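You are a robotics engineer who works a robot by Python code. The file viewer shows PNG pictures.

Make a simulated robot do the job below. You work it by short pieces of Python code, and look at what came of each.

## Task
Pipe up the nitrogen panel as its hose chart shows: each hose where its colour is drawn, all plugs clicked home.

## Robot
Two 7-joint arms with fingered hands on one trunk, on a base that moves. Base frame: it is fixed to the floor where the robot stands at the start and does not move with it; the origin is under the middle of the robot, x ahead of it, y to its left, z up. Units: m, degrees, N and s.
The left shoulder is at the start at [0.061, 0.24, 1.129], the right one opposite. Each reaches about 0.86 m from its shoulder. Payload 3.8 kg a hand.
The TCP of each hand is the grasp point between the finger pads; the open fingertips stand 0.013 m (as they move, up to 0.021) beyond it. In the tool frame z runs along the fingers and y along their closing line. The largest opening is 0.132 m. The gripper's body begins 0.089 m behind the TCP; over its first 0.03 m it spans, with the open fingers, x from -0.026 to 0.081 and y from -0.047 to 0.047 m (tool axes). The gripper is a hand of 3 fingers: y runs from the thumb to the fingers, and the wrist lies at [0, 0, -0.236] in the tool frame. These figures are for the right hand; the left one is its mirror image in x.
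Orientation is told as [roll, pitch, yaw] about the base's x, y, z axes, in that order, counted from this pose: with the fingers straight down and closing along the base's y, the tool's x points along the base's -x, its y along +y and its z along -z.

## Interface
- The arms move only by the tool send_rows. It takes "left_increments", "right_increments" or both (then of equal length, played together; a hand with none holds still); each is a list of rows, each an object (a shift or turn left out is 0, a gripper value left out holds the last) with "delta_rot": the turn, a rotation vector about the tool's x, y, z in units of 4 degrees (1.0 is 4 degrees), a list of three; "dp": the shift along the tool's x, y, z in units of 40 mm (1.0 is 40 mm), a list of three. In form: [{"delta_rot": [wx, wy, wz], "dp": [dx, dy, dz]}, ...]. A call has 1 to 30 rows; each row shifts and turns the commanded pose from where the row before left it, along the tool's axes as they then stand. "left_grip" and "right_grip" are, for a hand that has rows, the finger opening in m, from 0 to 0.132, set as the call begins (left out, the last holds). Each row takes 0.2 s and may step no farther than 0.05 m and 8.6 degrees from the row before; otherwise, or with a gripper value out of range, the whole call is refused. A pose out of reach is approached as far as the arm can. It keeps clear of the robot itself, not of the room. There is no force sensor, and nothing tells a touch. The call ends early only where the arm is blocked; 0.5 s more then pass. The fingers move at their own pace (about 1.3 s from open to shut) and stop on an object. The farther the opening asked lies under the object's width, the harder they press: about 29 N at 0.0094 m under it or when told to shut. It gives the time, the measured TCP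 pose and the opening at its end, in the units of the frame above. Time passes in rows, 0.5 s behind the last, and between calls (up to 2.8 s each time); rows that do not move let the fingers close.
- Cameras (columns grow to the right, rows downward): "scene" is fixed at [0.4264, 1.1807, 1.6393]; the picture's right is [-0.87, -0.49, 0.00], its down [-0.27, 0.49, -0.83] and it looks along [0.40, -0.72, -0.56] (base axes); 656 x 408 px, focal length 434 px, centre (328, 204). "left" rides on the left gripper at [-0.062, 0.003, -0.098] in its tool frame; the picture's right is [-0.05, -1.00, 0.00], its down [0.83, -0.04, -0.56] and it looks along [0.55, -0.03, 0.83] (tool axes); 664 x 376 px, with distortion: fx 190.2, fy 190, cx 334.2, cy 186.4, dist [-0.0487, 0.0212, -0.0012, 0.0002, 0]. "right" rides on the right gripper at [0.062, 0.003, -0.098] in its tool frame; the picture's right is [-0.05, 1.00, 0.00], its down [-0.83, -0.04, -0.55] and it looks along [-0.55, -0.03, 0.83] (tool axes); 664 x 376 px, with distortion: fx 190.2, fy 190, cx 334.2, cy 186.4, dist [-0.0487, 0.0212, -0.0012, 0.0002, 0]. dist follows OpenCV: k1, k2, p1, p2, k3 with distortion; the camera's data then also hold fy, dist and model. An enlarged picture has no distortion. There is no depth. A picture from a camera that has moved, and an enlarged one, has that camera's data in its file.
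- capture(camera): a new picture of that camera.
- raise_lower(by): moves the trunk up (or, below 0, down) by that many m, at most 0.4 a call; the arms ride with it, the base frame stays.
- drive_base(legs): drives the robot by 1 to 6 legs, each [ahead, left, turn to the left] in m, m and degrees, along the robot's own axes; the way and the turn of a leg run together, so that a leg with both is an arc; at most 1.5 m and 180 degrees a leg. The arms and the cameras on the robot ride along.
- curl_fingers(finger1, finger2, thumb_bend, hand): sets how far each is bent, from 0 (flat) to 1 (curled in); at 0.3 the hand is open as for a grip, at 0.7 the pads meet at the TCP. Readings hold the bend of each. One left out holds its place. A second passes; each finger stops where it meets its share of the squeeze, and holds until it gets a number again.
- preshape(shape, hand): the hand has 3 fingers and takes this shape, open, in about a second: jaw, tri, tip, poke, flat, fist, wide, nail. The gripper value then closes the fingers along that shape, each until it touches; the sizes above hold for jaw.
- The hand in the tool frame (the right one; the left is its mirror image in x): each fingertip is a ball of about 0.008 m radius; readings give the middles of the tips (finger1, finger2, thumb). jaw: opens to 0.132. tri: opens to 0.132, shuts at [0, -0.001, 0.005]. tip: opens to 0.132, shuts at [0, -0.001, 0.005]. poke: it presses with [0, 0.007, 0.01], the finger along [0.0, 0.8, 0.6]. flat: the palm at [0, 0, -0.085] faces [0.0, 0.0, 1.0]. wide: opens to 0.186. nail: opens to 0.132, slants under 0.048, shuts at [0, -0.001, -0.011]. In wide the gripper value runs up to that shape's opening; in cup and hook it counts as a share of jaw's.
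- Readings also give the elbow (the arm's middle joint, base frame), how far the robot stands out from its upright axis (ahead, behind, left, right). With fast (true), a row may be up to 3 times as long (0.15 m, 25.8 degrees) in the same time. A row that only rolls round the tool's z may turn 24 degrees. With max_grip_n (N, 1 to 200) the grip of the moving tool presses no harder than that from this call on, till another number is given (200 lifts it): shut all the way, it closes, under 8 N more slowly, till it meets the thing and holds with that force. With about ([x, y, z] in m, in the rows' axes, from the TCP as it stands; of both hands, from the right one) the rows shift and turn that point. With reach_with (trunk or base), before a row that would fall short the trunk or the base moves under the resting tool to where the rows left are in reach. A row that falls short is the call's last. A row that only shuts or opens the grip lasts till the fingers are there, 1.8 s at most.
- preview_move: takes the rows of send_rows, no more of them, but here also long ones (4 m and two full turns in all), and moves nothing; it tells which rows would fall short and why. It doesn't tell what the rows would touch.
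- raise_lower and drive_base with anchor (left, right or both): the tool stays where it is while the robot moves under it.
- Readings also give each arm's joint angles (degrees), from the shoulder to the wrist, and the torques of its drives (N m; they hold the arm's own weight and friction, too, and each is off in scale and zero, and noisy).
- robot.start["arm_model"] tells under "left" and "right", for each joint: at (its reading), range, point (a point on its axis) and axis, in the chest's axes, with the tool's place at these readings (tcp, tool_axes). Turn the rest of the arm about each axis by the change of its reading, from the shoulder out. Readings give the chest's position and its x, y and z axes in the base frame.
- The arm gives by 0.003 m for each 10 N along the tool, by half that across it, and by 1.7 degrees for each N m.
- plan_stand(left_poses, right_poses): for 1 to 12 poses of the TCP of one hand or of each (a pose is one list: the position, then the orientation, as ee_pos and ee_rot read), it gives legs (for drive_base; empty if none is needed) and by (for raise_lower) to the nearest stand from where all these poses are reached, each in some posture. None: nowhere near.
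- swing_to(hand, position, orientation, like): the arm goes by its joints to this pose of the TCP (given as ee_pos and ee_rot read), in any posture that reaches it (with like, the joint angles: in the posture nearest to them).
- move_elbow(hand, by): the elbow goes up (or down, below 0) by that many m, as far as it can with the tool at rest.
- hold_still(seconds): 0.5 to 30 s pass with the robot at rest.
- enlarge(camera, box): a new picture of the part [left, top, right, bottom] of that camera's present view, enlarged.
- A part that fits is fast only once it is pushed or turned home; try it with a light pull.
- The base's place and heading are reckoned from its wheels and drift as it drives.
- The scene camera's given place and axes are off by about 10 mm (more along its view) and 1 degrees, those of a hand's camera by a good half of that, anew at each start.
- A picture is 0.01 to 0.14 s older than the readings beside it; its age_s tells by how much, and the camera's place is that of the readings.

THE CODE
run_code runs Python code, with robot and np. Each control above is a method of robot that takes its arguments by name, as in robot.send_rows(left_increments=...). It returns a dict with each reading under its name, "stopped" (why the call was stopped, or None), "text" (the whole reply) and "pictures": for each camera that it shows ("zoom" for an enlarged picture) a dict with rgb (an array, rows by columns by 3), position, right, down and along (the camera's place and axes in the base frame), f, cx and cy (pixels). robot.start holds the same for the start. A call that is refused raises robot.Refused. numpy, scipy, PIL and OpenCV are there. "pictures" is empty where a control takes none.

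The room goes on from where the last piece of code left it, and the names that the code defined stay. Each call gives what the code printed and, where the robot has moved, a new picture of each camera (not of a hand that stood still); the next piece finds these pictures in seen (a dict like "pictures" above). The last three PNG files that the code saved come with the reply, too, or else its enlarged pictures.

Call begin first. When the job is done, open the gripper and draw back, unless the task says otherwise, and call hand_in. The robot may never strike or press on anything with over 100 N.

Request:
begin()

```text
The code runs in /workdir/runs/start0.
time: 0.0
left_ee_pos: [0.4105, 0.3975, 0.9875]
left_ee_rot: [0.0, 0.0, 0.0]
left_finger_gap: 0.1319
left_shape: jaw
left_bend: [0.3, 0.3, 0.3]
left_fingertips: [[-0.0119, 0.0738, 0.0055], [0.012, 0.0731, 0.005], [0.0003, -0.0751, 0.0039]]
left_joint angles: [63.3, 99.3, -32.1, 112.2, -76.8, 94.8, -55.0]
left_joint torques: [7.59, 11.1, 4.1, -0.11, -0.07, -0.02, -0.04]
left_elbow: [0.1519, 0.5424, 1.1893]
right_ee_pos: [0.304, -0.0006, 1.3486]
right_ee_rot: [0.0, -0.1, -0.2]
right_finger_gap: 0.132
right_shape: jaw
right_bend: [0.3, 0.3, 0.3]
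right_fingertips: [[0.0109, 0.0738, 0.0047], [-0.0122, 0.0738, 0.0046], [0.0002, -0.0754, 0.0042]]
right_joint angles: [167.0, 42.2, -84.1, 69.7, 145.2, -115.2, -14.0]
right_joint torques: [9.08, 5.8, 1.47, -2.51, 0.05, 0.12, 0.11]
right_elbow: [0.2266, -0.2494, 1.4375]
trunk travel left (down, up): [-0.428, 0.053]
robot x, y, heading: [-0.0004, 0.0028, -0.0]
stands out: [0.498, 0.28, 0.616, 0.314]
chest position: [0.0203, 0.0002, 1.1322]
chest axes: [[0.9429, 0.0, -0.3331], [0.0, 1.0, 0.0], [0.3331, 0.0, 0.9429]]
at 0 s; pictures: scene, right, left
```

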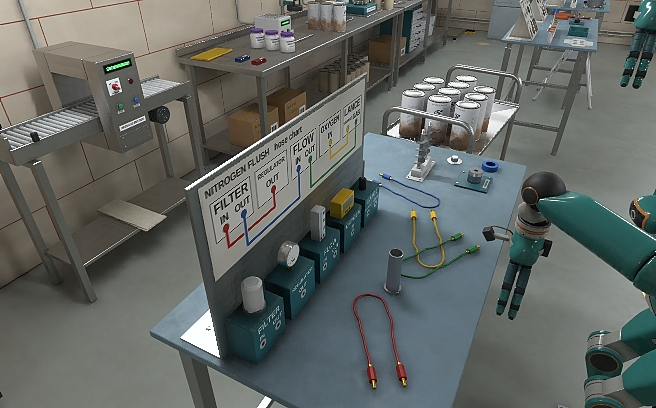

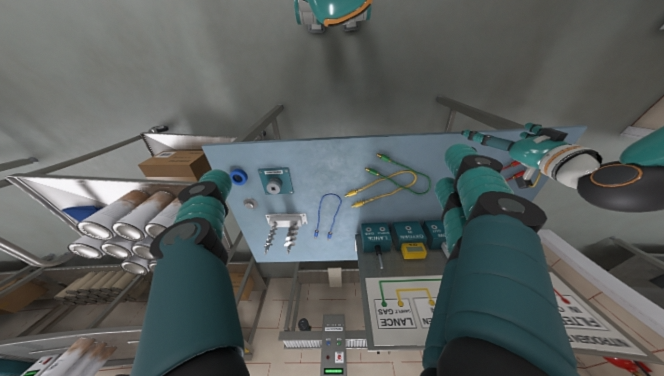

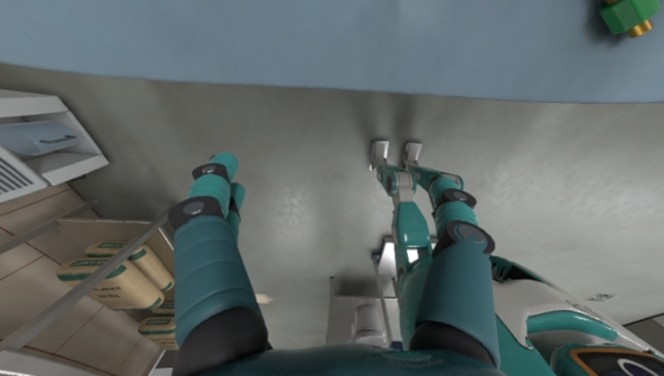

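```python
import json
from PIL import Image
print({k:v for k,v in robot.start.items() if k not in('pictures','text')})
for k,p in robot.start['pictures'].items():
    print(k,{a:b for a,b in p.items() if a!='rgb'})
r=robot.enlarge(camera='scene',box=[180,60,400,290])
r=robot.enlarge(camera='scene',box=[210,170,400,370])
r=robot.enlarge(camera='scene',box=[330,160,500,400])
```

```text
{'stopped': None, 'time': 0.0, 'left_ee_pos': [0.4105, 0.3975, 0.9875], 'left_ee_rot': [0.0, 0.0, 0.0], 'left_finger_gap': 0.1319, 'left_shape': 'jaw', 'left_bend': [0.3, 0.3, 0.3], 'left_fingertips': [[-0.0119, 0.0738, 0.0055], [0.012, 0.0731, 0.005], [0.0003, -0.0751, 0.0039]], 'left_joint angles': [63.3, 99.3, -32.1, 112.2, -76.8, 94.8, -55.0], 'left_joint torques': [7.59, 11.1, 4.1, -0.11, -0.07, -0.02, -0.04], 'left_elbow': [0.1519, 0.5424, 1.1893], 'right_ee_pos': [0.304, -0.0006, 1.3486], 'right_ee_rot': [0.0, -0.1, -0.2], 'right_finger_gap': 0.132, 'right_shape': 'jaw', 'right_bend': [0.3, 0.3, 0.3], 'right_fingertips': [[0.0109, 0.0738, 0.0047], [-0.0122, 0.0738, 0.0046], [0.0002, -0.0754, 0.0042]], 'right_joint angles': [167.0, 42.2, -84.1, 69.7, 145.2, -115.2, -14.0], 'right_joint torques': [9.08, 5.8, 1.47, -2.51, 0.05, 0.12, 0.11], 'right_elbow': [0.2266, -0.2494, 1.4375], 'trunk travel left (down, up)': [-0.428, 0.053], 'robot x, y, heading': [-0.0004, 0.0028, -0.0], 'stands out': [0.498, 0.28, 0.616, 0.314], 'chest position': [0.0203, 0.0002, 1.1322], 'chest axes': [[0.9429, 0.0, -0.3331], [0.0, 1.0, 0.0], [0.3331, 0.0, 0.9429]], 'arm_model': {'left': {'at': [63.29, 99.29, -32.14, 112.2, -76.76, 94.82, -54.99], 'range': [[-66.0, 170.0], [-23.0, 147.0], [-147.0, 147.0], [2.0, 144.0], [-164.0, 164.0], [-115.0, 115.0], [-172.0, 172.0]], 'point': [[0.02, 0.1739, 0.0], [0.0382, 0.2396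, 0.0107], [0.0501, 0.3329, 0.0333], [0.103, 0.5439, 0.1001], [0.1865, 0.5135, 0.1453], [0.3366, 0.3978, 0.2163], [0.3549, 0.3978, 0.1645]], 'axis': [[0.0, -0.9553, -0.2955], [0.4495, -0.264, 0.8534], [-0.1228, -0.9645, -0.2337], [0.5101, 0.1406, -0.8485], [-0.7418, 0.5713, -0.3512], [0.5407, 0.8193, 0.1908], [-0.3331, 0.0002, 0.9429]], 'slides': [False, False, False, False, False, False, False], 'tcp': [0.4154, 0.3978, -0.0065], 'tool_axes': [[-0.9429, -0.0005, -0.3331], [-0.0004, 1.0, -0.0004], [0.3331, -0.0002, -0.9429]]}, 'right': {'at': [166.98, 42.23, -84.07, 69.67, 145.21, -115.17, -14.03], 'range': [[-66.0, 170.0], [-23.0, 147.0], [-147.0, 147.0], [2.0, 144.0], [-164.0, 164.0], [-115.0, 115.0], [-172.0, 172.0]], 'point': [[0.02, -0.1739, 0.0], [0.0246, -0.231, 0.0385], [0.0443, -0.2449, 0.1321], [0.0902, -0.248, 0.3551], [0.1022, -0.1786, 0.4256], [0.1154, -0.001, 0.5218], [0.1337, -0.001, 0.4699]], 'axis': [[0.0, -0.9553, 0.2955], [0.9743, -0.0666, -0.2152], [0.204, -0.1435, 0.9684], [-0.9789, -0.0359, 0.201], [0.0654, 0.8775, 0.475], [0.9143, -0.2433, 0.3237], [0.3339, 0.0008, -0.9426]], 'slides': [False, False, False, False, False, False, False], 'tcp': [0.1943, -0.0008, 0.299], 'tool_axes': [[-0.9426, 0.001, -0.3339], [0.0006, 1.0, 0.0011], [0.3339, 0.0008, -0.9426]]}}}
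scene {'position': array([0.4264, 1.1807, 1.6393]), 'right': array([-0.8737, -0.4864,  0.    ]), 'down': array([-0.2727,  0.4898, -0.8281]), 'along': array([ 0.4028, -0.7235, -0.5606]), 'f': 433.8, 'cx': 328.0, 'cy': 204.0, 'age_s': 0.12}
right {'position': array([0.2415, 0.0024, 1.4463]), 'right': array([0.054 , 0.9985, 0.0013]), 'down': array([ 0.8306, -0.0456,  0.5551]), 'along': array([ 0.5543, -0.0289, -0.8318]), 'f': 190.2, 'cx': 334.2, 'cy': 186.4, 'fy': 190.0, 'dist': array([-0.0487,  0.0212, -0.0012,  0.0002,  0.    ]), 'model': 'radial', 'age_s': 0.026}
left {'position': array([0.4735, 0.4017, 1.0842]), 'right': array([ 5.350e-02, -9.985e-01, -1.000e-04]), 'down': array([-0.8313, -0.0446,  0.5541]), 'along': array([-0.5533, -0.0296, -0.8324]), 'f': 190.2, 'cx': 334.2, 'cy': 186.4, 'fy': 190.0, 'dist': array([-0.0487,  0.0212, -0.0012,  0.0002,  0.    ]), 'model': 'radial', 'age_s': 0.038}
at 0 s; pictures: 002_zoom.png, 003_zoom.png, 004_zoom.png
```

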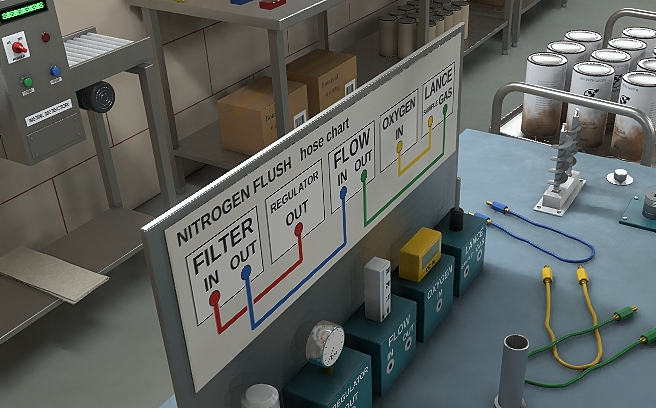

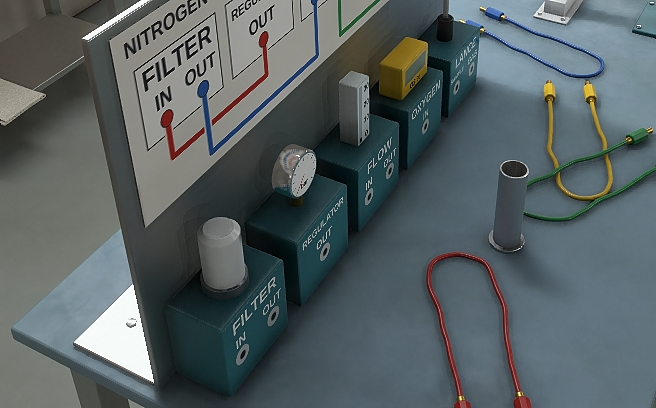

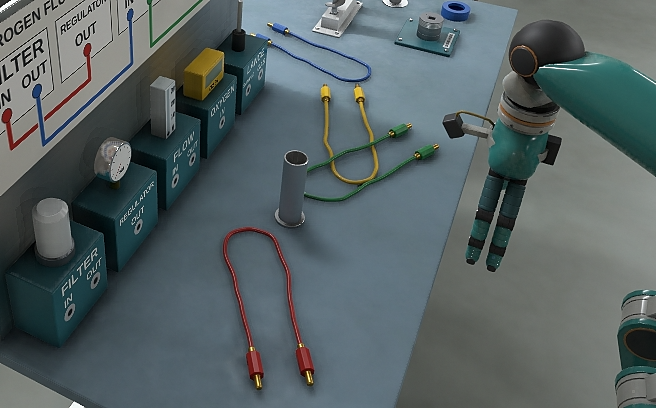

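```python
r=robot.enlarge(camera='scene',box=[280,80,390,190])
r=robot.enlarge(camera='right',box=[300,140,460,280])
r=robot.enlarge(camera='scene',box=[370,170,490,290])
print({a:b for a,b in r['pictures']['zoom'].items() if a!='rgb'})
```

```text
{'position': array([0.4264, 1.1807, 1.6393]), 'right': array([-0.8737, -0.4864,  0.    ]), 'down': array([-0.2727,  0.4898, -0.8281]), 'along': array([ 0.4028, -0.7235, -0.5606]), 'f': 1475.0, 'cx': -18.8, 'cy': 115.6, 'age_s': 0.12}
at 0 s; pictures: 005_zoom.png, 006_zoom.png, 007_zoom.png
```

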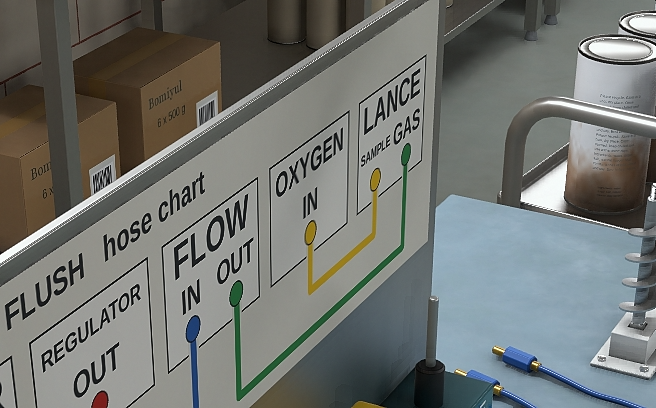

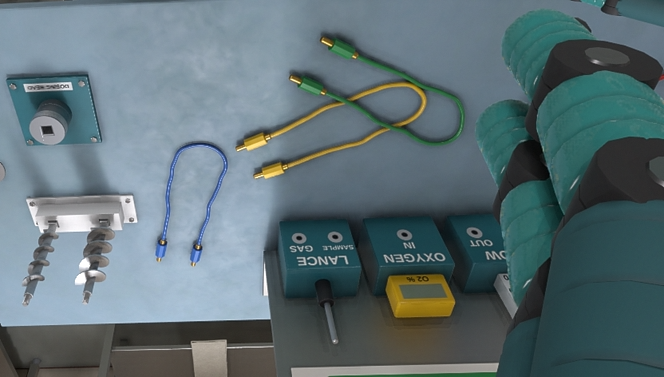

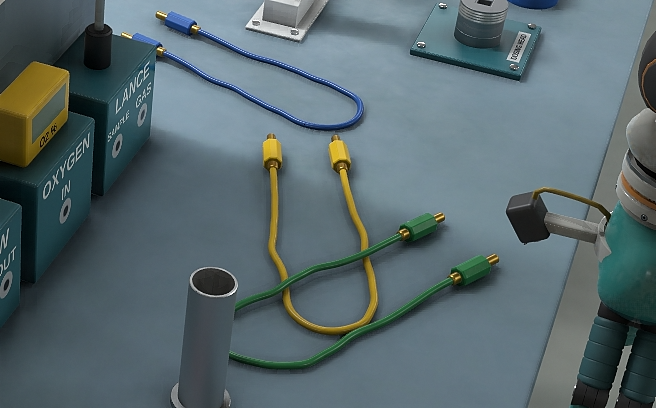

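```python
import cv2
from scipy.spatial.transform import Rotation as Rot
np.set_printoptions(precision=4,suppress=True,linewidth=160)
def ray(p,u,v):
    if 'dist' in p and p.get('dist') is not None and np.any(p['dist']):
        K=np.array([[p['f'],0,p['cx']],[0,p.get('fy',p['f']),p['cy']],[0,0,1.]])
        x,y=cv2.undistortPointsIter(np.array([[[u,v]]],float),K,np.array(p['dist'],float),None,None,(3,100,1e-9))[0,0]
    else:
        x=(u-p['cx'])/p['f']; y=(v-p['cy'])/p.get('fy',p['f'])
    d=np.array(p['along'])+x*np.array(p['right'])+y*np.array(p['down'])
    return np.array(p['position'],float),d/np.linalg.norm(d)
def proj(p,X):
    X=np.atleast_2d(X)-np.array(p['position'])
    c=np.stack([X@p['right'],X@p['down'],X@p['along']],1)
    K=np.array([[p['f'],0,p['cx']],[0,p.get('fy',p['f']),p['cy']],[0,0,1.]])
    d=np.array(p['dist'],float) if p.get('dist') is not None else np.zeros(5)
    return cv2.projectPoints(c,np.zeros(3),np.zeros(3),K,d)[0][:,0]
def tri(*obs):
    A=np.zeros((3,3));b=np.zeros(3);rs=[]
    for p,u,v in obs:
        o,d=ray(p,u,v);M=np.eye(3)-np.outer(d,d);A+=M;b+=M@o;rs.append((o,M))
    X=np.linalg.solve(A,b)
    return X,np.array([np.linalg.norm(M@(X-o)) for o,M in rs])
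def onplane(p,u,v,val,ax=2):
    o,d=ray(p,u,v);return o+d*(val-o[ax])/d[ax]
def zoom(cam,box):
    return robot.enlarge(camera=cam,box=[int(b) for b in box])['pictures']['zoom']
zs=r['pictures']['zoom']
zr=zoom('right',[300,140,460,280])
for n,a,b in [('g1',(421,226),(310,84)),('g2',(472,270),(343,48)),('yA',(272,152),(272,171)),('yB',(340,153),(254,142)),('gas',(141,119),(298,238)),('sample',(117,146),(335,237)),('oxy',(65,210),(404,236)),('b1',(179,22),(161,251)),('b2',(144,42),(196,254))]:
    print(n,*tri((zs,*a),(zr,*b)))
```

```text
g1 [0.5815 0.1242 0.8488] [0.0004 0.0004]
g2 [0.5289 0.1637 0.8504] [0.0007 0.0007]
yA [0.7337 0.0755 0.8448] [0.0013 0.0013]
yB [0.6774 0.0477 0.8453] [0.0007 0.0007]
gas [0.8509 0.1173 0.8712] [0.0043 0.0043]
sample [0.8481 0.1757 0.8763] [0.0031 0.0031]
oxy [0.8469 0.2849 0.8794] [0.0044 0.0044]
b1 [ 0.9069 -0.1153  0.8387] [0.0029 0.0029]
b2 [ 0.9201 -0.055   0.8396] [0.0008 0.0008]
at 0 s; pictures: 008_zoom.png
```

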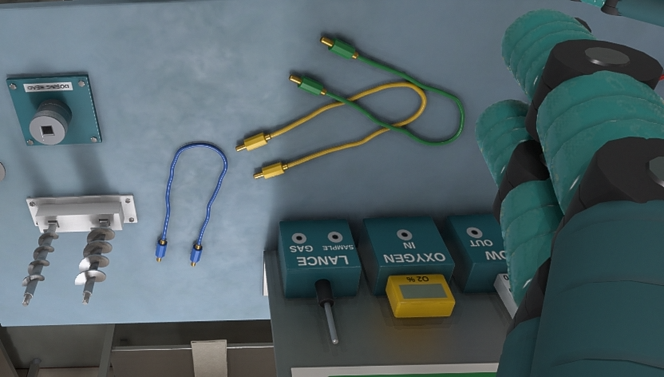

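```python
S=robot.start['pictures']['scene'];Rr=robot.start['pictures']['right'];Ll=robot.start['pictures']['left']
for n,uv in [('tube base',(393,288)),('red1',(371,374)),('red1tip',(374,388)),('red2',(402,372)),('red2tip',(405,386)),('redloop',(368,295)),('edge1',(452,405)),('edge2',(526,166)),('corner',(150,332)),('filter corner',(258,364)),('panel corner',(222,358)),('greenloop',(400,270)),('blueloop',(438,203))]:
    print(n,onplane(S,*uv,0.838))
print('tube top',onplane(S,396,253,0.62+0.08,0),onplane(S,396,253,0.95))
for uv in [(335,30),(316,32),(352,30)]:
    print(onplane(Rr,*uv,0.05),onplane(Rr,*uv,0.5))
for uv in [(280,107),(438,99)]:
    print('leg',onplane(Rr,*uv,0.0))
for uv in [(202,147),(440,135),(585,126)]:
    print('edge',onplane(Rr,*uv,0.835))
z=zoom('right',[200,0,480,160])
z=zoom('scene',[500,160,656,408])
z=zoom('scene',[220,270,320,370])
```

```text
tube base [0.6699 0.401  0.838 ]
red1 [0.6159 0.6558 0.838 ]
red1tip [0.5973 0.6822 0.838 ]
red2 [0.5611 0.6199 0.838 ]
red2tip [0.544  0.6474 0.838 ]
redloop [0.7156 0.4544 0.838 ]
edge1 [0.4491 0.6414 0.838 ]
edge2 [ 0.4722 -0.4421  0.838 ]
corner [1.1042 0.803  0.838 ]
filter corner [0.8365 0.7511 0.838 ]
panel corner [0.9135 0.7768 0.838 ]
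greenloop [0.6788 0.3291 0.838 ]
blueloop [ 0.6873 -0.0355  0.838 ]
tube top [0.7    0.3142 0.8778] [0.6741 0.3963 0.95  ]
[0.087 0.017 0.05 ] [0.1368 0.0123 0.5   ]
[ 0.09   -0.0936  0.05  ] [ 0.1388 -0.0627  0.5   ]
[0.0922 0.1151 0.05  ] [0.1403 0.0788 0.5   ]
leg [ 0.4968 -0.4007  0.    ]
leg [0.5008 0.7283 0.    ]
edge [ 0.4608 -0.4659  0.835 ]
edge [0.4635 0.3427 0.835 ]
edge [0.4601 0.8041 0.835 ]
at 0 s; pictures: 009_zoom.png, 010_zoom.png, 011_zoom.png
```

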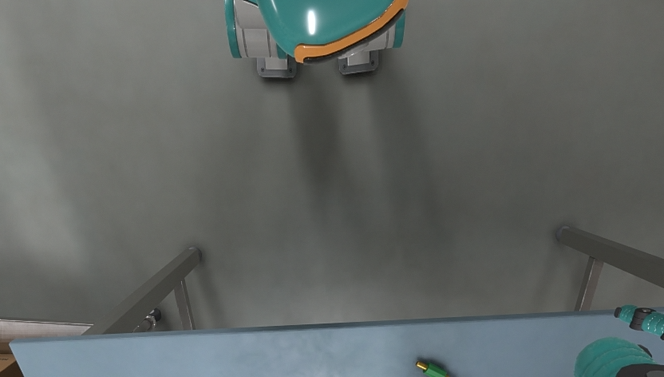

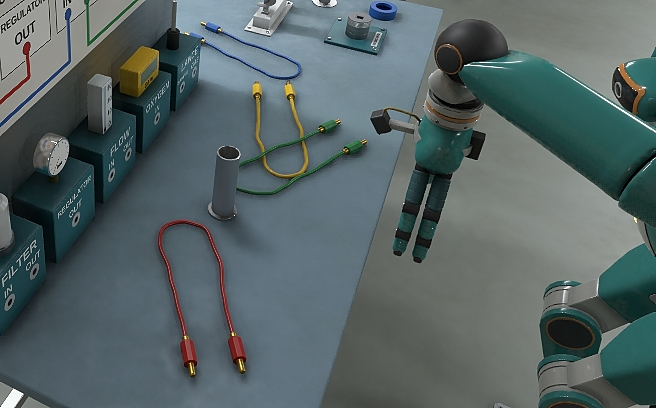

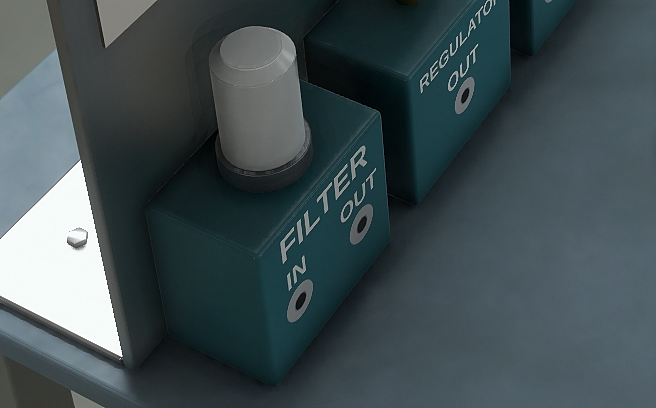

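```python
R0=np.diag([-1.,1,-1])
def Rm(rpy): return Rot.from_euler('xyz',rpy,degrees=True).as_matrix()@R0
def rpy_of(R): return Rot.from_matrix(R@R0.T).as_euler('xyz',degrees=True)
last=robot.start
CMD={}
def pose(h,r=None):
    r=r or last
    return np.array(r[h+'_ee_pos'],float),Rm(r[h+'_ee_rot'])
def sync():
    for h in('left','right'): CMD[h]=pose(h)
sync()
def mkrows(p0,Ra,p1,Rb,step=0.03,astep=6.0,n=None):
    rv=Rot.from_matrix(Ra.T@Rb).as_rotvec()
    if n is None: n=int(max(1,np.ceil(np.linalg.norm(p1-p0)/step-1e-9),np.ceil(np.degrees(np.linalg.norm(rv))/astep-1e-9)))
    rows=[];R=Ra.copy();dR=Rot.from_rotvec(rv/n).as_matrix()
    for i in range(n):
        rows.append({'dp':(R.T@(p1-p0)/n/0.04).tolist(),'delta_rot':(np.degrees(rv)/n/4).tolist()})
        R=R@dR
    return rows
def show(r,h):
    print(h,'t',r['time'],'pos',r[h+'_ee_pos'],'rot',r[h+'_ee_rot'],'gap',r[h+'_finger_gap'],'stopped',r['stopped'])
def go(h,pos=None,rpy=None,d=None,step=0.03,astep=6.0,grip=None,quiet=False,n=None,**kw):
    global last
    p0,Ra=CMD[h]
    p1=p0.copy() if pos is None else np.array(pos,float)
    if d is not None: p1=p1+np.array(d,float)
    Rb=Ra if rpy is None else Rm(rpy)
    rows=mkrows(p0,Ra,p1,Rb,step,astep,n)
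    for i in range(0,len(rows),30):
        a={h+'_increments':rows[i:i+30]}
        if grip is not None: a[h+'_grip']=grip
        last=robot.send_rows(**a,**kw)
        if last['stopped']:
            print('STOPPED',last['stopped']);show(last,h);CMD[h]=pose(h);return False
    CMD[h]=(p1,Rb)
    pm,Rme=pose(h)
    if not quiet:
        show(last,h);print('   err mm',(pm-p1)*1000,'deg',np.degrees(Rot.from_matrix(Rme@Rb.T).as_rotvec()),'q',last[h+'_joint angles'])
    return True
def prev(h,pos,rpy):
    p0,Ra=CMD[h]
    rows=mkrows(p0,Ra,np.array(pos,float),Rm(rpy),0.05,8)
    if len(rows)>30: rows=mkrows(p0,Ra,np.array(pos,float),Rm(rpy),n=30)
    r=robot.preview_move(**{h+'_increments':rows});print(r['text'])
go('left',[0.33,0.40,1.12])
print(last['text'])
for P in ([[0.83,0.117,0.877,0,0,0],[0.83,0.45,0.877,0,0,0]],[[0.83,0.45,0.877,0,0,0],[0.83,0.72,0.877,0,0,0]],[[0.91,-0.1,0.845,0,0,-10]]):
    print(robot.plan_stand(right_poses=P)['text'])
```

```text
left t 1.7 pos [0.3303, 0.4007, 1.1186] rot [0.0, -0.1, 0.0] gap 0.1319 stopped None
   err mm [ 0.3  0.7 -1.4] deg [ 0.  -0.1  0. ] q [69.0, 117.5, -22.9, 114.7, -56.5, 103.8, -57.7]
time: 1.7
left_ee_pos: [0.3303, 0.4007, 1.1186]
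left_ee_rot: [0.0, -0.1, 0.0]
left_finger_gap: 0.1319
left_shape: jaw
left_bend: [0.3, 0.3, 0.3]
left_fingertips: [[-0.0119, 0.0738, 0.0055], [0.012, 0.0731, 0.005], [0.0003, -0.0751, 0.0039]]
left_joint angles: [69.0, 117.5, -22.9, 114.7, -56.5, 103.8, -57.7]
left_joint torques: [4.23, 8.48, 3.18, -1.42, -0.08, 0.05, -0.01]
left_elbow: [0.0748, 0.5318, 1.2709]
right_ee_pos: [0.3039, -0.0006, 1.3485]
right_ee_rot: [0.0, 0.0, -0.2]
right_finger_gap: 0.132
right_shape: jaw
right_bend: [0.3, 0.3, 0.3]
right_fingertips: [[0.0109, 0.0738, 0.0047], [-0.0122, 0.0738, 0.0046], [0.0002, -0.0754, 0.0042]]
right_joint angles: [167.0, 42.2, -84.1, 69.7, 145.2, -115.2, -14.0]
right_joint torques: [9.45, 6.07, 1.55, -2.75, 0.05, 0.1, 0.12]
right_elbow: [0.2266, -0.2494, 1.4375]
left joints allow a turn about the tool's z of: [110.0, -250.0]
trunk travel left (down, up): [-0.428, 0.053]
robot x, y, heading: [-0.0004, 0.0028, -0.0]
stands out: [0.417, 0.28, 0.609, 0.314]
chest position: [0.0202, 0.0002, 1.1322]
chest axes: [[0.9429, 0.0, -0.3331], [0.0, 1.0, 0.0], [0.3331, 0.0, 0.9429]]
legs: [[0.3, 0.375, 0.0], [0.0, 0.0, 15.0]]
by: 0.0
legs: [[0.3, 0.45, 0.0], [0.0, 0.0, 60.0]]
by: 0.0
legs: [[0.3, 0.075, 0.0], [0.0, 0.0, 15.0]]
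by: 0.0
at 2 s; pictures: scene, left
```

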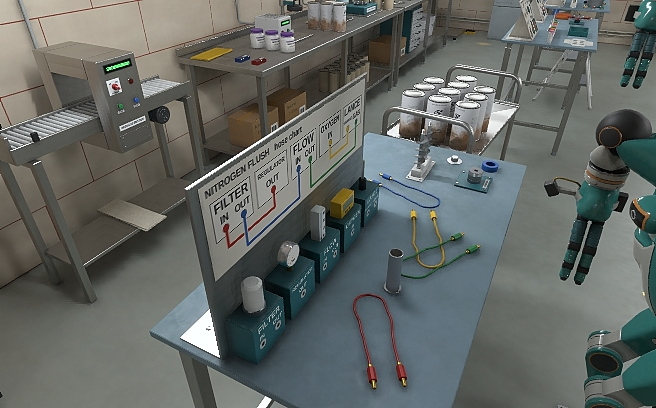

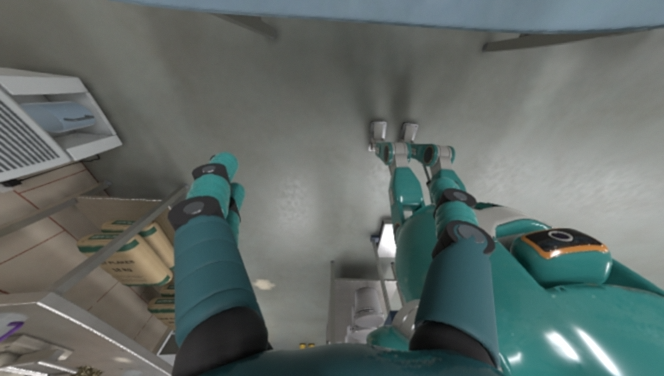

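```python
try:
    last=robot.swing_to(hand='right',position=[0.36,-0.30,1.15],orientation=[0,0,0],like=[69.0,117.5,-22.9,114.7,-56.5,103.8,-57.7])
    print(last['text']); sync()
except robot.Refused as e: print('refused',e)
```

```text
time: 12.7
left_ee_pos: [0.3306, 0.4008, 1.1187]
left_ee_rot: [0.0, 0.0, 0.0]
left_finger_gap: 0.1319
left_shape: jaw
left_bend: [0.3, 0.3, 0.3]
left_fingertips: [[-0.0119, 0.0738, 0.0055], [0.012, 0.0731, 0.005], [0.0003, -0.0751, 0.0039]]
left_joint angles: [70.4, 117.6, -22.7, 114.3, -56.1, 104.7, -57.6]
left_joint torques: [4.01, 7.87, 3.44, -1.08, -0.13, -0.12, -0.03]
left_elbow: [0.0785, 0.5326, 1.2642]
right_ee_pos: [0.3596, -0.3012, 1.1513]
right_ee_rot: [-0.1, 0.0, -0.3]
right_finger_gap: 0.1321
right_shape: jaw
right_bend: [0.3, 0.3, 0.3]
right_fingertips: [[0.0109, 0.0738, 0.0047], [-0.0122, 0.0738, 0.0046], [0.0002, -0.0754, 0.0042]]
right_joint angles: [140.5, -12.1, 83.4, 114.8, 57.8, 113.3, 7.1]
right_joint torques: [11.14, 5.33, -5.64, -1.3, 0.1, 0.08, 0.11]
right_elbow: [0.2988, -0.0373, 1.2529]
trunk travel left (down, up): [-0.428, 0.053]
robot x, y, heading: [-0.0004, 0.0028, -0.0]
stands out: [0.418, 0.28, 0.609, 0.386]
chest position: [0.0234, -0.0008, 1.1278]
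chest axes: [[0.9386, 0.0, -0.345], [0.0, 1.0, 0.0001], [0.345, -0.0001, 0.9386]]
at 13 s; pictures: scene, right
```

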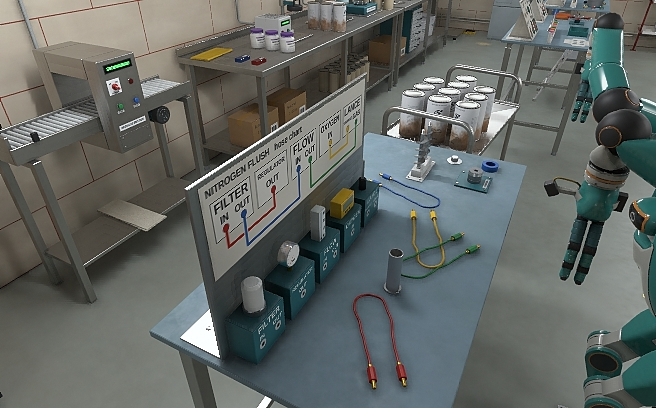

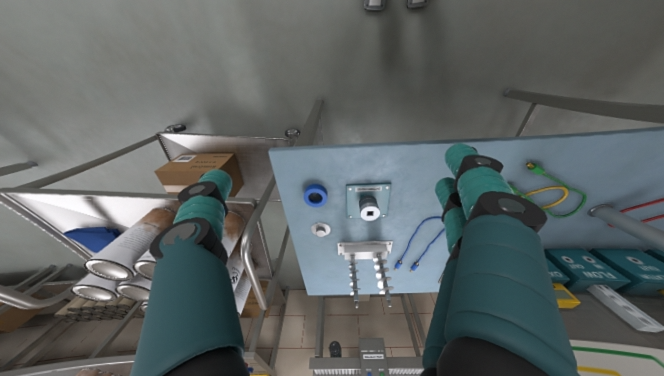

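```python
from scipy.optimize import least_squares
AM=robot.start['arm_model']
def fk(h,q,r=None,all_=False):
    r=r or last
    m=AM[h];R=np.eye(3);t=np.zeros(3);pts=[]
    for i in range(7):
        a=np.array(m['axis'][i]);p=np.array(m['point'][i])
        Ri=Rot.from_rotvec(a/np.linalg.norm(a)*np.radians(q[i]-m['at'][i])).as_matrix()
        pts.append(R@p+t)
        t=R@(p-Ri@p)+t;R=R@Ri
    C=np.array(r['chest axes']).T;c=np.array(r['chest position'])
    P=C@(R@np.array(m['tcp'])+t)+c;RR=C@R@np.array(m['tool_axes']).T
    if all_: return P,RR,np.array([C@x+c for x in pts])
    return P,RR
for h in('left','right'):
    P,R_=fk(h,last[h+'_joint angles']);print(P,rpy_of(R_))
def ik(h,P,rpy,q0,r=None,w=1e-4):
    lo,hi=np.array(AM[h]['range']).T;Rt=Rm(rpy);q0=np.clip(np.array(q0,float),lo+1,hi-1)
    def f(q):
        p,R=fk(h,q,r);return np.r_[(p-P)*5,Rot.from_matrix(R@Rt.T).as_rotvec(),w*(q-q0)]
    s=least_squares(f,q0,bounds=(lo,hi));return s.x,np.linalg.norm(s.fun[:6])
for q in ([69,117.5,22.9,114.7,56.5,103.8,57.7],[69,117.5,-22.9,114.7,-56.5,103.8,-57.7]):
    P,R_,pts=fk('right',q,all_=True);print(P,rpy_of(R_),pts[3])
print(ik('right',[0.40,-0.36,1.10],[0,0,0],[69,117.5,22.9,114.7,56.5,103.8,57.7]))
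```

```text
[0.3307 0.3991 1.1199] [-0.0835 -0.0544 -0.0328]
[ 0.3599 -0.3012  1.1512] [-0.1338  0.0128 -0.1335]
[-0.0615 -0.2594  1.4116] [ 44.2062 -62.6195 112.8646] [ 0.0618 -0.5261  1.2773]
[ 0.3319 -0.4012  1.1112] [  0.0191  -0.6721 179.9617] [ 0.0794 -0.5324  1.2639]
(array([ 85.7735,  93.3768, -31.0252, 108.8408, -68.9605, 115.    , 135.0335]), np.float64(0.0001596916275584677))
at 13 s; pictures: none, as the robot has not moved
```

```python
q,e=ik('right',[0.33,-0.40,1.12],[0,0,0],[69,117.5,-22.9,114.7,123.5,-103.8,-57.7]);print(q,e)
try:
    last=robot.swing_to(hand='right',position=[0.33,-0.40,1.12],orientation=[0,0,0],like=q.tolist())
    print(last['text']); sync()
except robot.Refused as e: print('refused',e)
```

```text
[  69.6278  117.7607  -21.9425  114.3894  124.057  -104.6433  -57.4871] 1.8810148136058053e-06
refused it found no way there; nothing moved
at 13 s; pictures: scene
```

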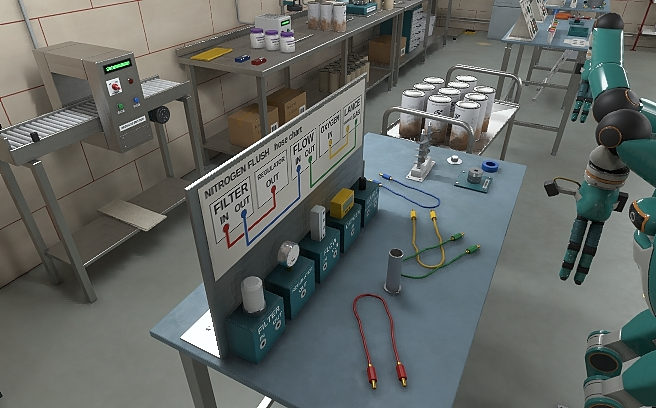

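```python
qa=np.array(last['right_joint angles']);qb=q.copy()
for s in np.linspace(0,1,9):
    qq=qa+(qb-qa)*s;P,R_,pts=fk('right',qq,all_=True);print(round(s,2),qq.round(0),P.round(2),rpy_of(R_).round(0),'elbow',pts[3].round(2),'wrist',pts[5].round(2))
```

```text
0.0 [140. -12.  83. 115.  58. 113.   7.] [ 0.36 -0.3   1.15] [-0.  0. -0.] elbow [ 0.3  -0.04  1.25] wrist [ 0.36 -0.3   1.39]
0.12 [132.   4.  70. 115.  66.  86.  -1.] [ 0.33 -0.51  1.2 ] [-32.  -9.  -8.] elbow [ 0.35 -0.12  1.25] wrist [ 0.31 -0.38  1.4 ]
0.25 [123.  20.  57. 115.  74.  59.  -9.] [ 0.2  -0.63  1.34] [-69.  -9. -20.] elbow [ 0.38 -0.22  1.23] wrist [ 0.26 -0.42  1.42]
0.38 [114.  37.  44. 115.  83.  32. -17.] [ 0.07 -0.59  1.52] [-110.   -9.  -38.] elbow [ 0.38 -0.31  1.21] wrist [ 0.22 -0.42  1.44]
0.5 [105.  53.  31. 115.  91.   4. -25.] [ 0.07 -0.41  1.65] [-150.  -18.  -60.] elbow [ 0.34 -0.4   1.19] wrist [ 0.21 -0.4   1.46]
0.62 [ 96.  69.  18. 115.  99. -23. -33.] [ 0.22 -0.22  1.64] [169. -40. -72.] elbow [ 0.29 -0.47  1.19] wrist [ 0.22 -0.37  1.46]
0.75 [ 87.  85.   4. 114. 107. -50. -41.] [ 0.4  -0.16  1.47] [102. -61. -45.] elbow [ 0.22 -0.52  1.19] wrist [ 0.26 -0.36  1.44]
0.88 [ 78. 102.  -9. 114. 116. -77. -49.] [ 0.44 -0.26  1.25] [ 27. -41.  -0.] elbow [ 0.14 -0.54  1.22] wrist [ 0.31 -0.36  1.4 ]
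1.0 [  70.  118.  -22.  114.  124. -105.  -57.] [ 0.33 -0.4   1.12] [ 0. -0.  0.] elbow [ 0.08 -0.53  1.27] wrist [ 0.33 -0.4   1.36]
at 13 s; pictures: none, as the robot has not moved
```

```python
def swingq(h,qq):
    global last
    P,R_=fk(h,qq)
    try:
        last=robot.swing_to(hand=h,position=P.tolist(),orientation=rpy_of(R_).tolist(),like=list(map(float,qq)))
        show(last,h);print('   q',last[h+'_joint angles'],'elbow',last[h+'_elbow']);sync();return True
    except robot.Refused as e:
        print('refused',e);return False
for s in (0.28,0.56,0.8,1.0):
    if not swingq('right',qa+(qb-qa)*s): break
```

```text
right t 15.1 pos [0.1617, -0.6399, 1.3789] rot [-78.7, -8.5, -23.7] gap 0.1321 stopped None
   q [133.4, 15.6, 66.0, 115.3, 60.0, 35.6, -1.3] elbow [0.3544, -0.182, 1.2858]
right t 18.6 pos [0.1241, -0.3041, 1.6711] rot [-168.4, -27.3, -68.3] gap 0.1321 stopped None
   q [132.9, 19.3, 50.7, 115.6, 71.8, -63.1, -39.6] elbow [0.3545, -0.1956, 1.2879]
right t 22.7 pos [0.437, -0.1859, 1.3757] rot [64.4, -58.2, -20.1] gap 0.1321 stopped None
   q [85.7, 98.6, -7.8, 114.2, 117.3, -54.5, -48.5] elbow [0.1571, -0.5349, 1.2244]
right t 24.6 pos [0.3313, -0.4009, 1.1207] rot [0.0, 0.0, 0.0] gap 0.1321 stopped None
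   q [67.4, 118.4, -20.2, 113.9, 124.3, -104.2, -58.1] elbow [0.0774, -0.5322, 1.2686]
at 25 s; pictures: scene, right
```

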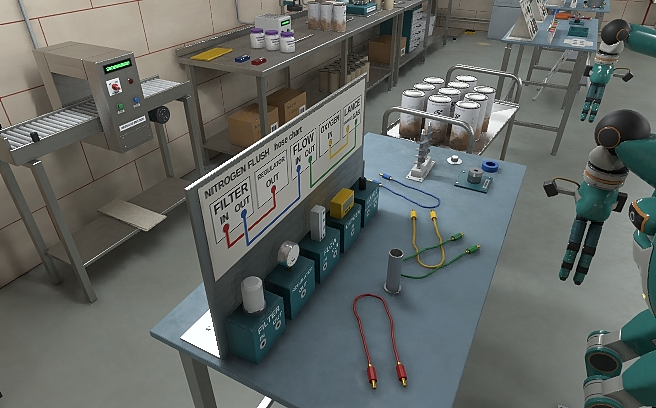

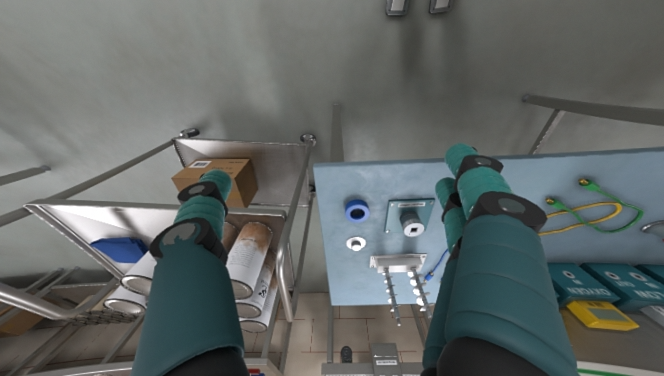

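```python
qa=np.array(last['left_joint angles']);qb,e=ik('left',[0.33,0.40,1.12],[0,0,180],[69,117.5,-22.9,114.7,123.5,-103.8,-57.7]);print(qb,e)
for s in np.linspace(0,1,7):
    qq=qa+(qb-qa)*s;P,R_,pts=fk('left',qq,all_=True);print(round(s,2),qq.round(0),P.round(2),rpy_of(R_).round(0))
for s in (0.3,0.7,1.0):
    if not swingq('left',qa+(qb-qa)*s): break
```

```text
[  69.7102  118.6174  -22.7638  114.4332  124.2686 -103.9785  -58.3279] 2.2716203475430483e-06
0.0 [ 70. 118. -23. 114. -56. 105. -58.] [0.33 0.4  1.12] [-0.  0.  0.]
0.17 [ 70. 118. -23. 114. -26.  70. -58.] [0.38 0.24 1.19] [-45. -11.   6.]
0.33 [ 70. 118. -23. 114.   4.  35. -58.] [0.44 0.19 1.34] [-86.  -1.  28.]
0.5 [ 70. 118. -23. 114.  34.   0. -58.] [0.52 0.28 1.41] [-107.   31.   49.]
0.67 [ 70. 118. -23. 114.  64. -34. -58.] [0.57 0.39 1.34] [-81.  64.  96.]
0.83 [ 70. 118. -23. 114.  94. -69. -58.] [0.5  0.43 1.19] [-11.  45. 174.]
1.0 [  70.  119.  -23.  114.  124. -104.  -58.] [0.33 0.4  1.12] [  -0.   -0. -180.]
left t 26.7 pos [0.4257, 0.1871, 1.3102] rot [-78.6, -4.5, 23.4] gap 0.1319 stopped None
   q [69.8, 116.9, -21.7, 114.1, -3.7, 42.1, -56.0] elbow [0.0794, 0.5325, 1.2618]
left t 29.2 pos [0.5594, 0.404, 1.3118] rot [-61.9, 66.3, 117.4] gap 0.1319 stopped None
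   q [59.8, 124.0, -16.7, 113.9, 71.6, -35.7, -54.9] elbow [0.0629, 0.5164, 1.289]
left t 31.3 pos [0.3283, 0.402, 1.1183] rot [0.0, 0.4, 179.9] gap 0.1319 stopped None
   q [67.6, 120.4, -21.8, 114.6, 125.1, -102.4, -59.5] elbow [0.0677, 0.5248, 1.2733]
at 31 s; pictures: scene, left
```

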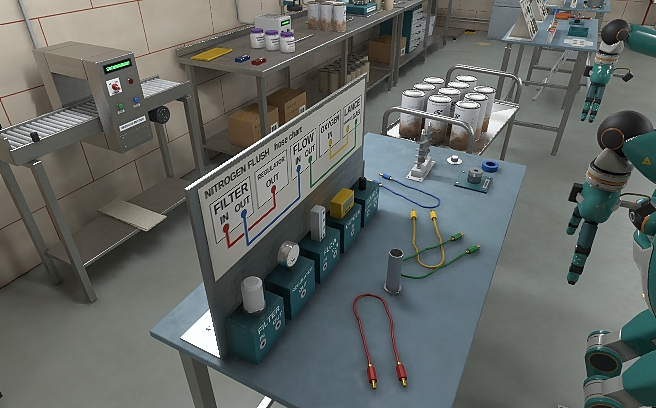

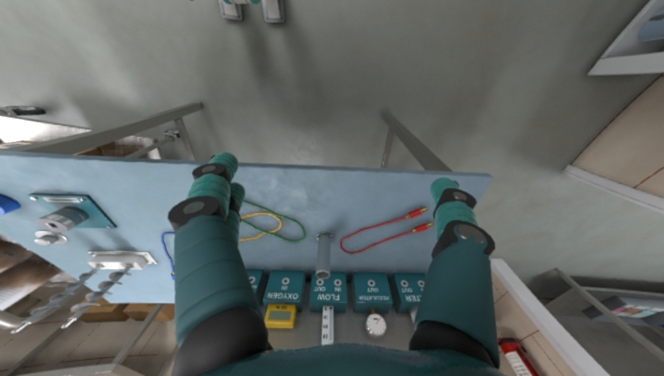

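```python
z=zoom('left',[230,180,470,350])
last=robot.drive_base(legs=[[0,0.30,0],[0.17,0,0]]);print(last['text']);sync()
```

```text
time: 36.1
left_ee_pos: [0.4943, 0.7015, 1.1185]
left_ee_rot: [-0.1, 0.0, -179.8]
left_finger_gap: 0.1319
left_shape: jaw
left_bend: [0.3, 0.3, 0.3]
left_fingertips: [[-0.0119, 0.0738, 0.0055], [0.012, 0.0731, 0.005], [0.0003, -0.0751, 0.0039]]
left_joint angles: [67.4, 119.9, -21.4, 114.3, 124.9, -102.8, -59.3]
left_joint torques: [4.61, 9.42, 3.51, -1.26, -0.08, 0.04, -0.01]
left_elbow: [0.2351, 0.825, 1.27]
right_ee_pos: [0.5011, -0.1005, 1.1208]
right_ee_rot: [-0.1, 0.0, 0.3]
right_finger_gap: 0.1321
right_shape: jaw
right_bend: [0.3, 0.3, 0.3]
right_fingertips: [[0.0109, 0.0738, 0.0047], [-0.0122, 0.0738, 0.0046], [0.0002, -0.0754, 0.0042]]
right_joint angles: [67.4, 118.3, -20.0, 113.9, 124.3, -104.4, -58.0]
right_joint torques: [5.25, 12.02, 3.37, -1.71, 0.02, 0.25, 0.08]
right_elbow: [0.2474, -0.2325, 1.2678]
trunk travel left (down, up): [-0.424, 0.058]
robot x, y, heading: [0.17, 0.2995, 0.2]
stands out: [0.38, 0.28, 0.605, 0.607]
chest position: [0.1911, 0.2985, 1.1264]
chest axes: [[0.9386, 0.0054, -0.3449], [-0.0057, 1.0, 0.0001], [0.3449, 0.0019, 0.9386]]
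at 36 s; pictures: scene, right, left, 030_zoom.png
```

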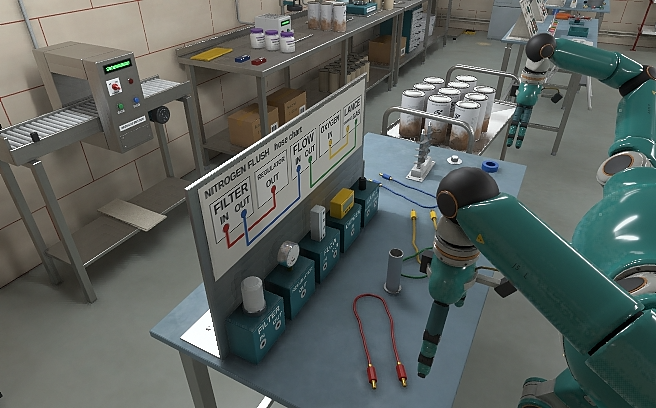

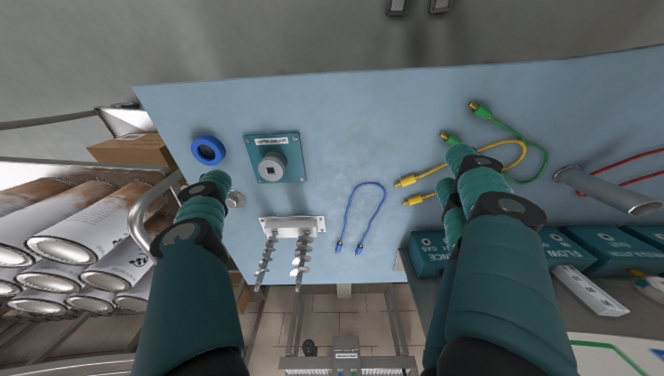

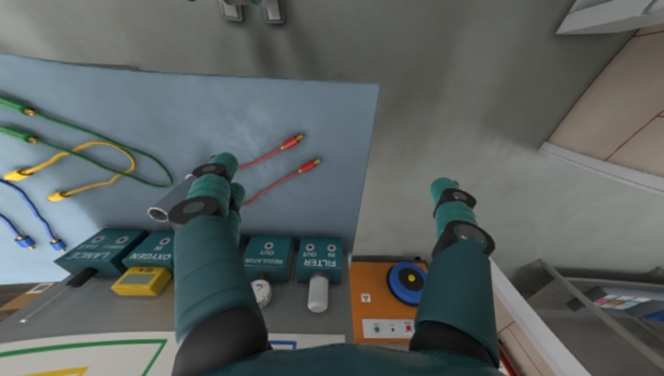

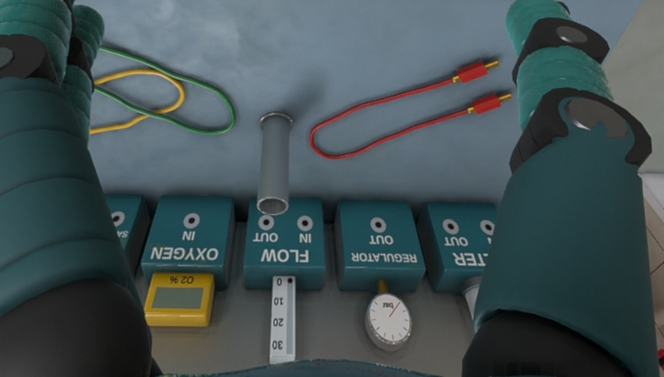

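```python
last=robot.drive_base(legs=[[0.11,0,0]]);sync();print(last['stopped'],last['robot x, y, heading'])
go('right',[0.70,0.10,1.02],[0,0,0])
print(last['text'])
```

```text
None [0.2777, 0.2964, 0.2]
right t 40.2 pos [0.7014, 0.1, 1.0209] rot [-0.2, 0.1, 0.2] gap 0.1321 stopped None
   err mm [1.4 0.  0.9] deg [-0.2002  0.0997  0.2002] q [96.7, 71.1, -50.6, 116.3, 103.3, -104.6, -20.1]
time: 40.2
left_ee_pos: [0.6048, 0.7027, 1.1181]
left_ee_rot: [0.0, 0.1, -179.8]
left_finger_gap: 0.1319
left_shape: jaw
left_bend: [0.3, 0.3, 0.3]
left_fingertips: [[-0.0119, 0.0738, 0.0055], [0.012, 0.0731, 0.005], [0.0003, -0.0751, 0.0039]]
left_joint angles: [66.6, 119.3, -21.8, 114.6, 124.3, -102.4, -59.1]
left_joint torques: [4.93, 9.64, 3.31, -1.55, -0.05, 0.05, -0.07]
left_elbow: [0.3438, 0.8263, 1.2753]
right_ee_pos: [0.7014, 0.1, 1.0209]
right_ee_rot: [-0.2, 0.1, 0.2]
right_finger_gap: 0.1321
right_shape: jaw
right_bend: [0.3, 0.3, 0.3]
right_fingertips: [[0.0109, 0.0738, 0.0047], [-0.0122, 0.0738, 0.0046], [0.0002, -0.0754, 0.0042]]
right_joint angles: [96.7, 71.1, -50.6, 116.3, 103.3, -104.6, -20.1]
right_joint torques: [11.43, 7.84, 4.2, 0.04, 0.05, 0.27, 0.06]
right_elbow: [0.58, -0.1564, 1.177]
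right joints allow a turn about the tool's z of: [190.0, -150.0]
trunk travel left (down, up): [-0.424, 0.058]
robot x, y, heading: [0.278, 0.2964, 0.2]
stands out: [0.471, 0.28, 0.606, 0.528]
chest position: [0.2984, 0.2989, 1.1321]
chest axes: [[0.9424, 0.0038, -0.3346], [-0.0041, 1.0, 0.0], [0.3346, 0.0014, 0.9424]]
at 40 s; pictures: scene, right, left
```

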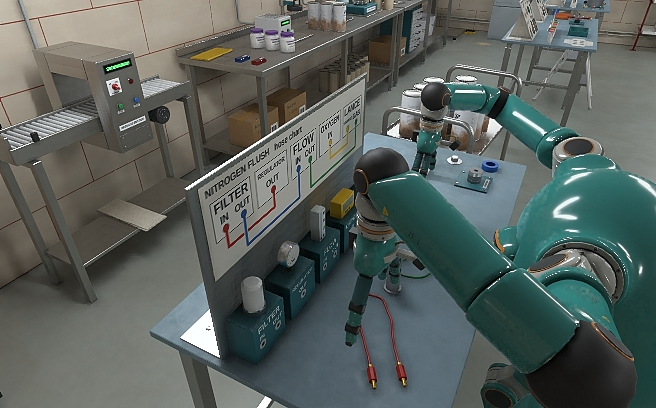

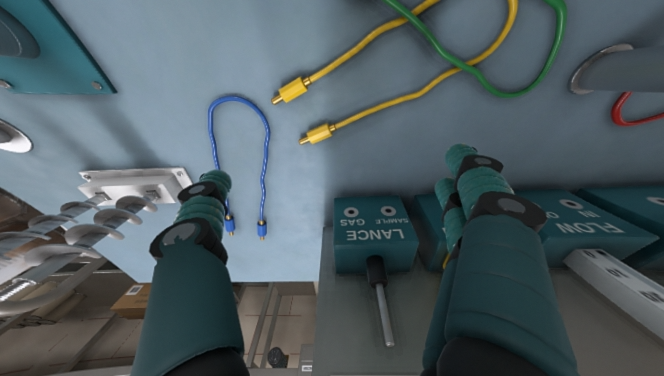

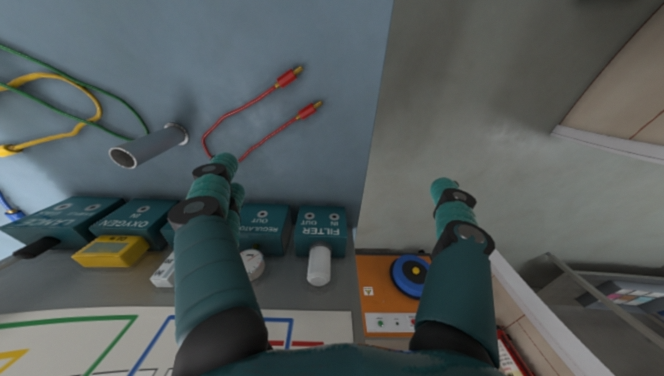

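```python
go('left',[0.52,0.80,1.12],quiet=True)
go('right',[0.76,0.13,0.92],[0,0,0])
pr=last['pictures']['right']
print({a:b for a,b in pr.items() if a!='rgb'})
def zat(cam,p,X,w=110):
    u,v=proj(p,X)[0];H,W=p['rgb'].shape[:2];h=w*H/W
    l=np.clip(u-w/2,0,W-w);t=np.clip(v-h/2,0,H-h)
    return zoom(cam,[round(l),round(t),round(l)+w,round(t+h)])
z1=zat('right',pr,[0.85,0.146,0.875],140)
print({a:b for a,b in z1.items() if a!='rgb'})
z2=zat('right',pr,[0.733,0.075,0.845],140)
```

```text
right t 43.1 pos [0.7635, 0.1305, 0.9192] rot [-0.1, 0.1, 0.2] gap 0.1321 stopped None
   err mm [ 3.5  0.5 -0.8] deg [-0.1002  0.0998  0.2001] q [91.5, 60.6, -58.5, 105.6, 89.3, -97.0, -25.2]
Traceback (most recent call last):
  File "code14", line 4, in <module>
    pr=last['pictures']['right']
       ~~~~~~~~~~~~~~~~^^^^^^^^^
KeyError: 'right'
at 43 s; pictures: scene, right, left
```

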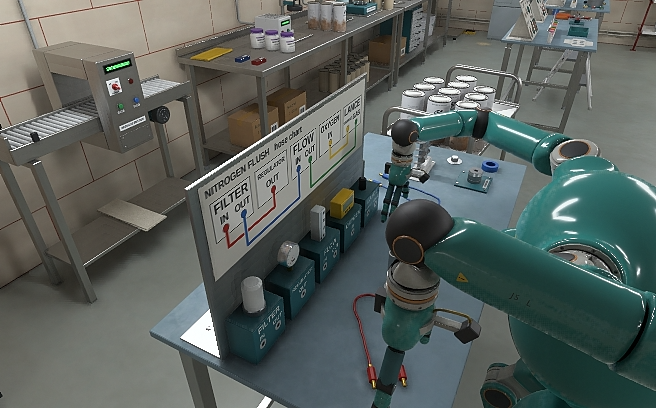

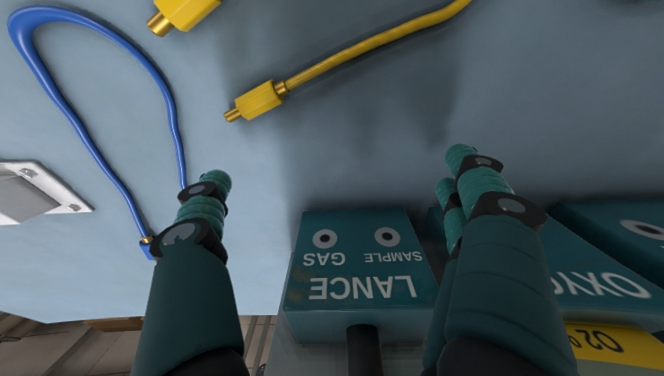

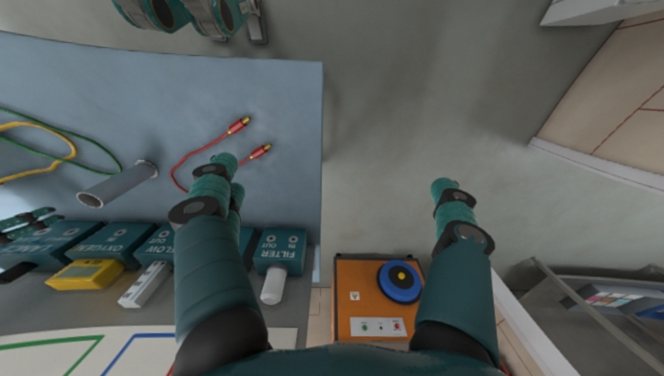

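```python
def cap(h):
    r=robot.capture(camera=h);return r['pictures'][h]
rc=robot.capture(camera='right');print(rc.keys());print(rc['text'][:300])
pr=rc['pictures']['right']
print({a:b for a,b in pr.items() if a!='rgb'})
def zat(cam,p,X,w=110):
    u,v=proj(p,X)[0];H,W=p['rgb'].shape[:2];h=w*H/W
    l=np.clip(u-w/2,0,W-w);t=np.clip(v-h/2,0,H-h)
    return zoom(cam,[round(l),round(t),round(l)+w,round(t+h)])
z1=zoom('right',[290,205,420,279])
print({a:b for a,b in z1.items() if a!='rgb'})
z2=zoom('right',[205,65,315,127])
last=robot.hold_still(seconds=0.5);show(last,'right')
```

```text
dict_keys(['stopped', 'text', 'taken', 'pictures'])
taken
{'position': array([0.6993, 0.1341, 1.018 ]), 'right': array([ 0.049 ,  0.9988, -0.0029]), 'down': array([ 0.8304, -0.0392,  0.5558]), 'along': array([ 0.555 , -0.0296, -0.8313]), 'f': 190.2, 'cx': 334.2, 'cy': 186.4, 'fy': 190.0, 'dist': array([-0.0487,  0.0212, -0.0012,  0.0002,  0.    ]), 'model': 'radial', 'age_s': 0.047}
{'position': array([0.6993, 0.1341, 1.018 ]), 'right': array([ 0.049 ,  0.9988, -0.0029]), 'down': array([ 0.8304, -0.0392,  0.5558]), 'along': array([ 0.555 , -0.0296, -0.8313]), 'f': 943.6, 'cx': 226.3, 'cy': -92.6, 'age_s': 0.047}
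right t 43.6 pos [0.7633, 0.1303, 0.9194] rot [-0.1, 0.0, 0.2] gap 0.1321 stopped None
at 44 s; pictures: scene, 040_zoom.png, 041_zoom.png
```

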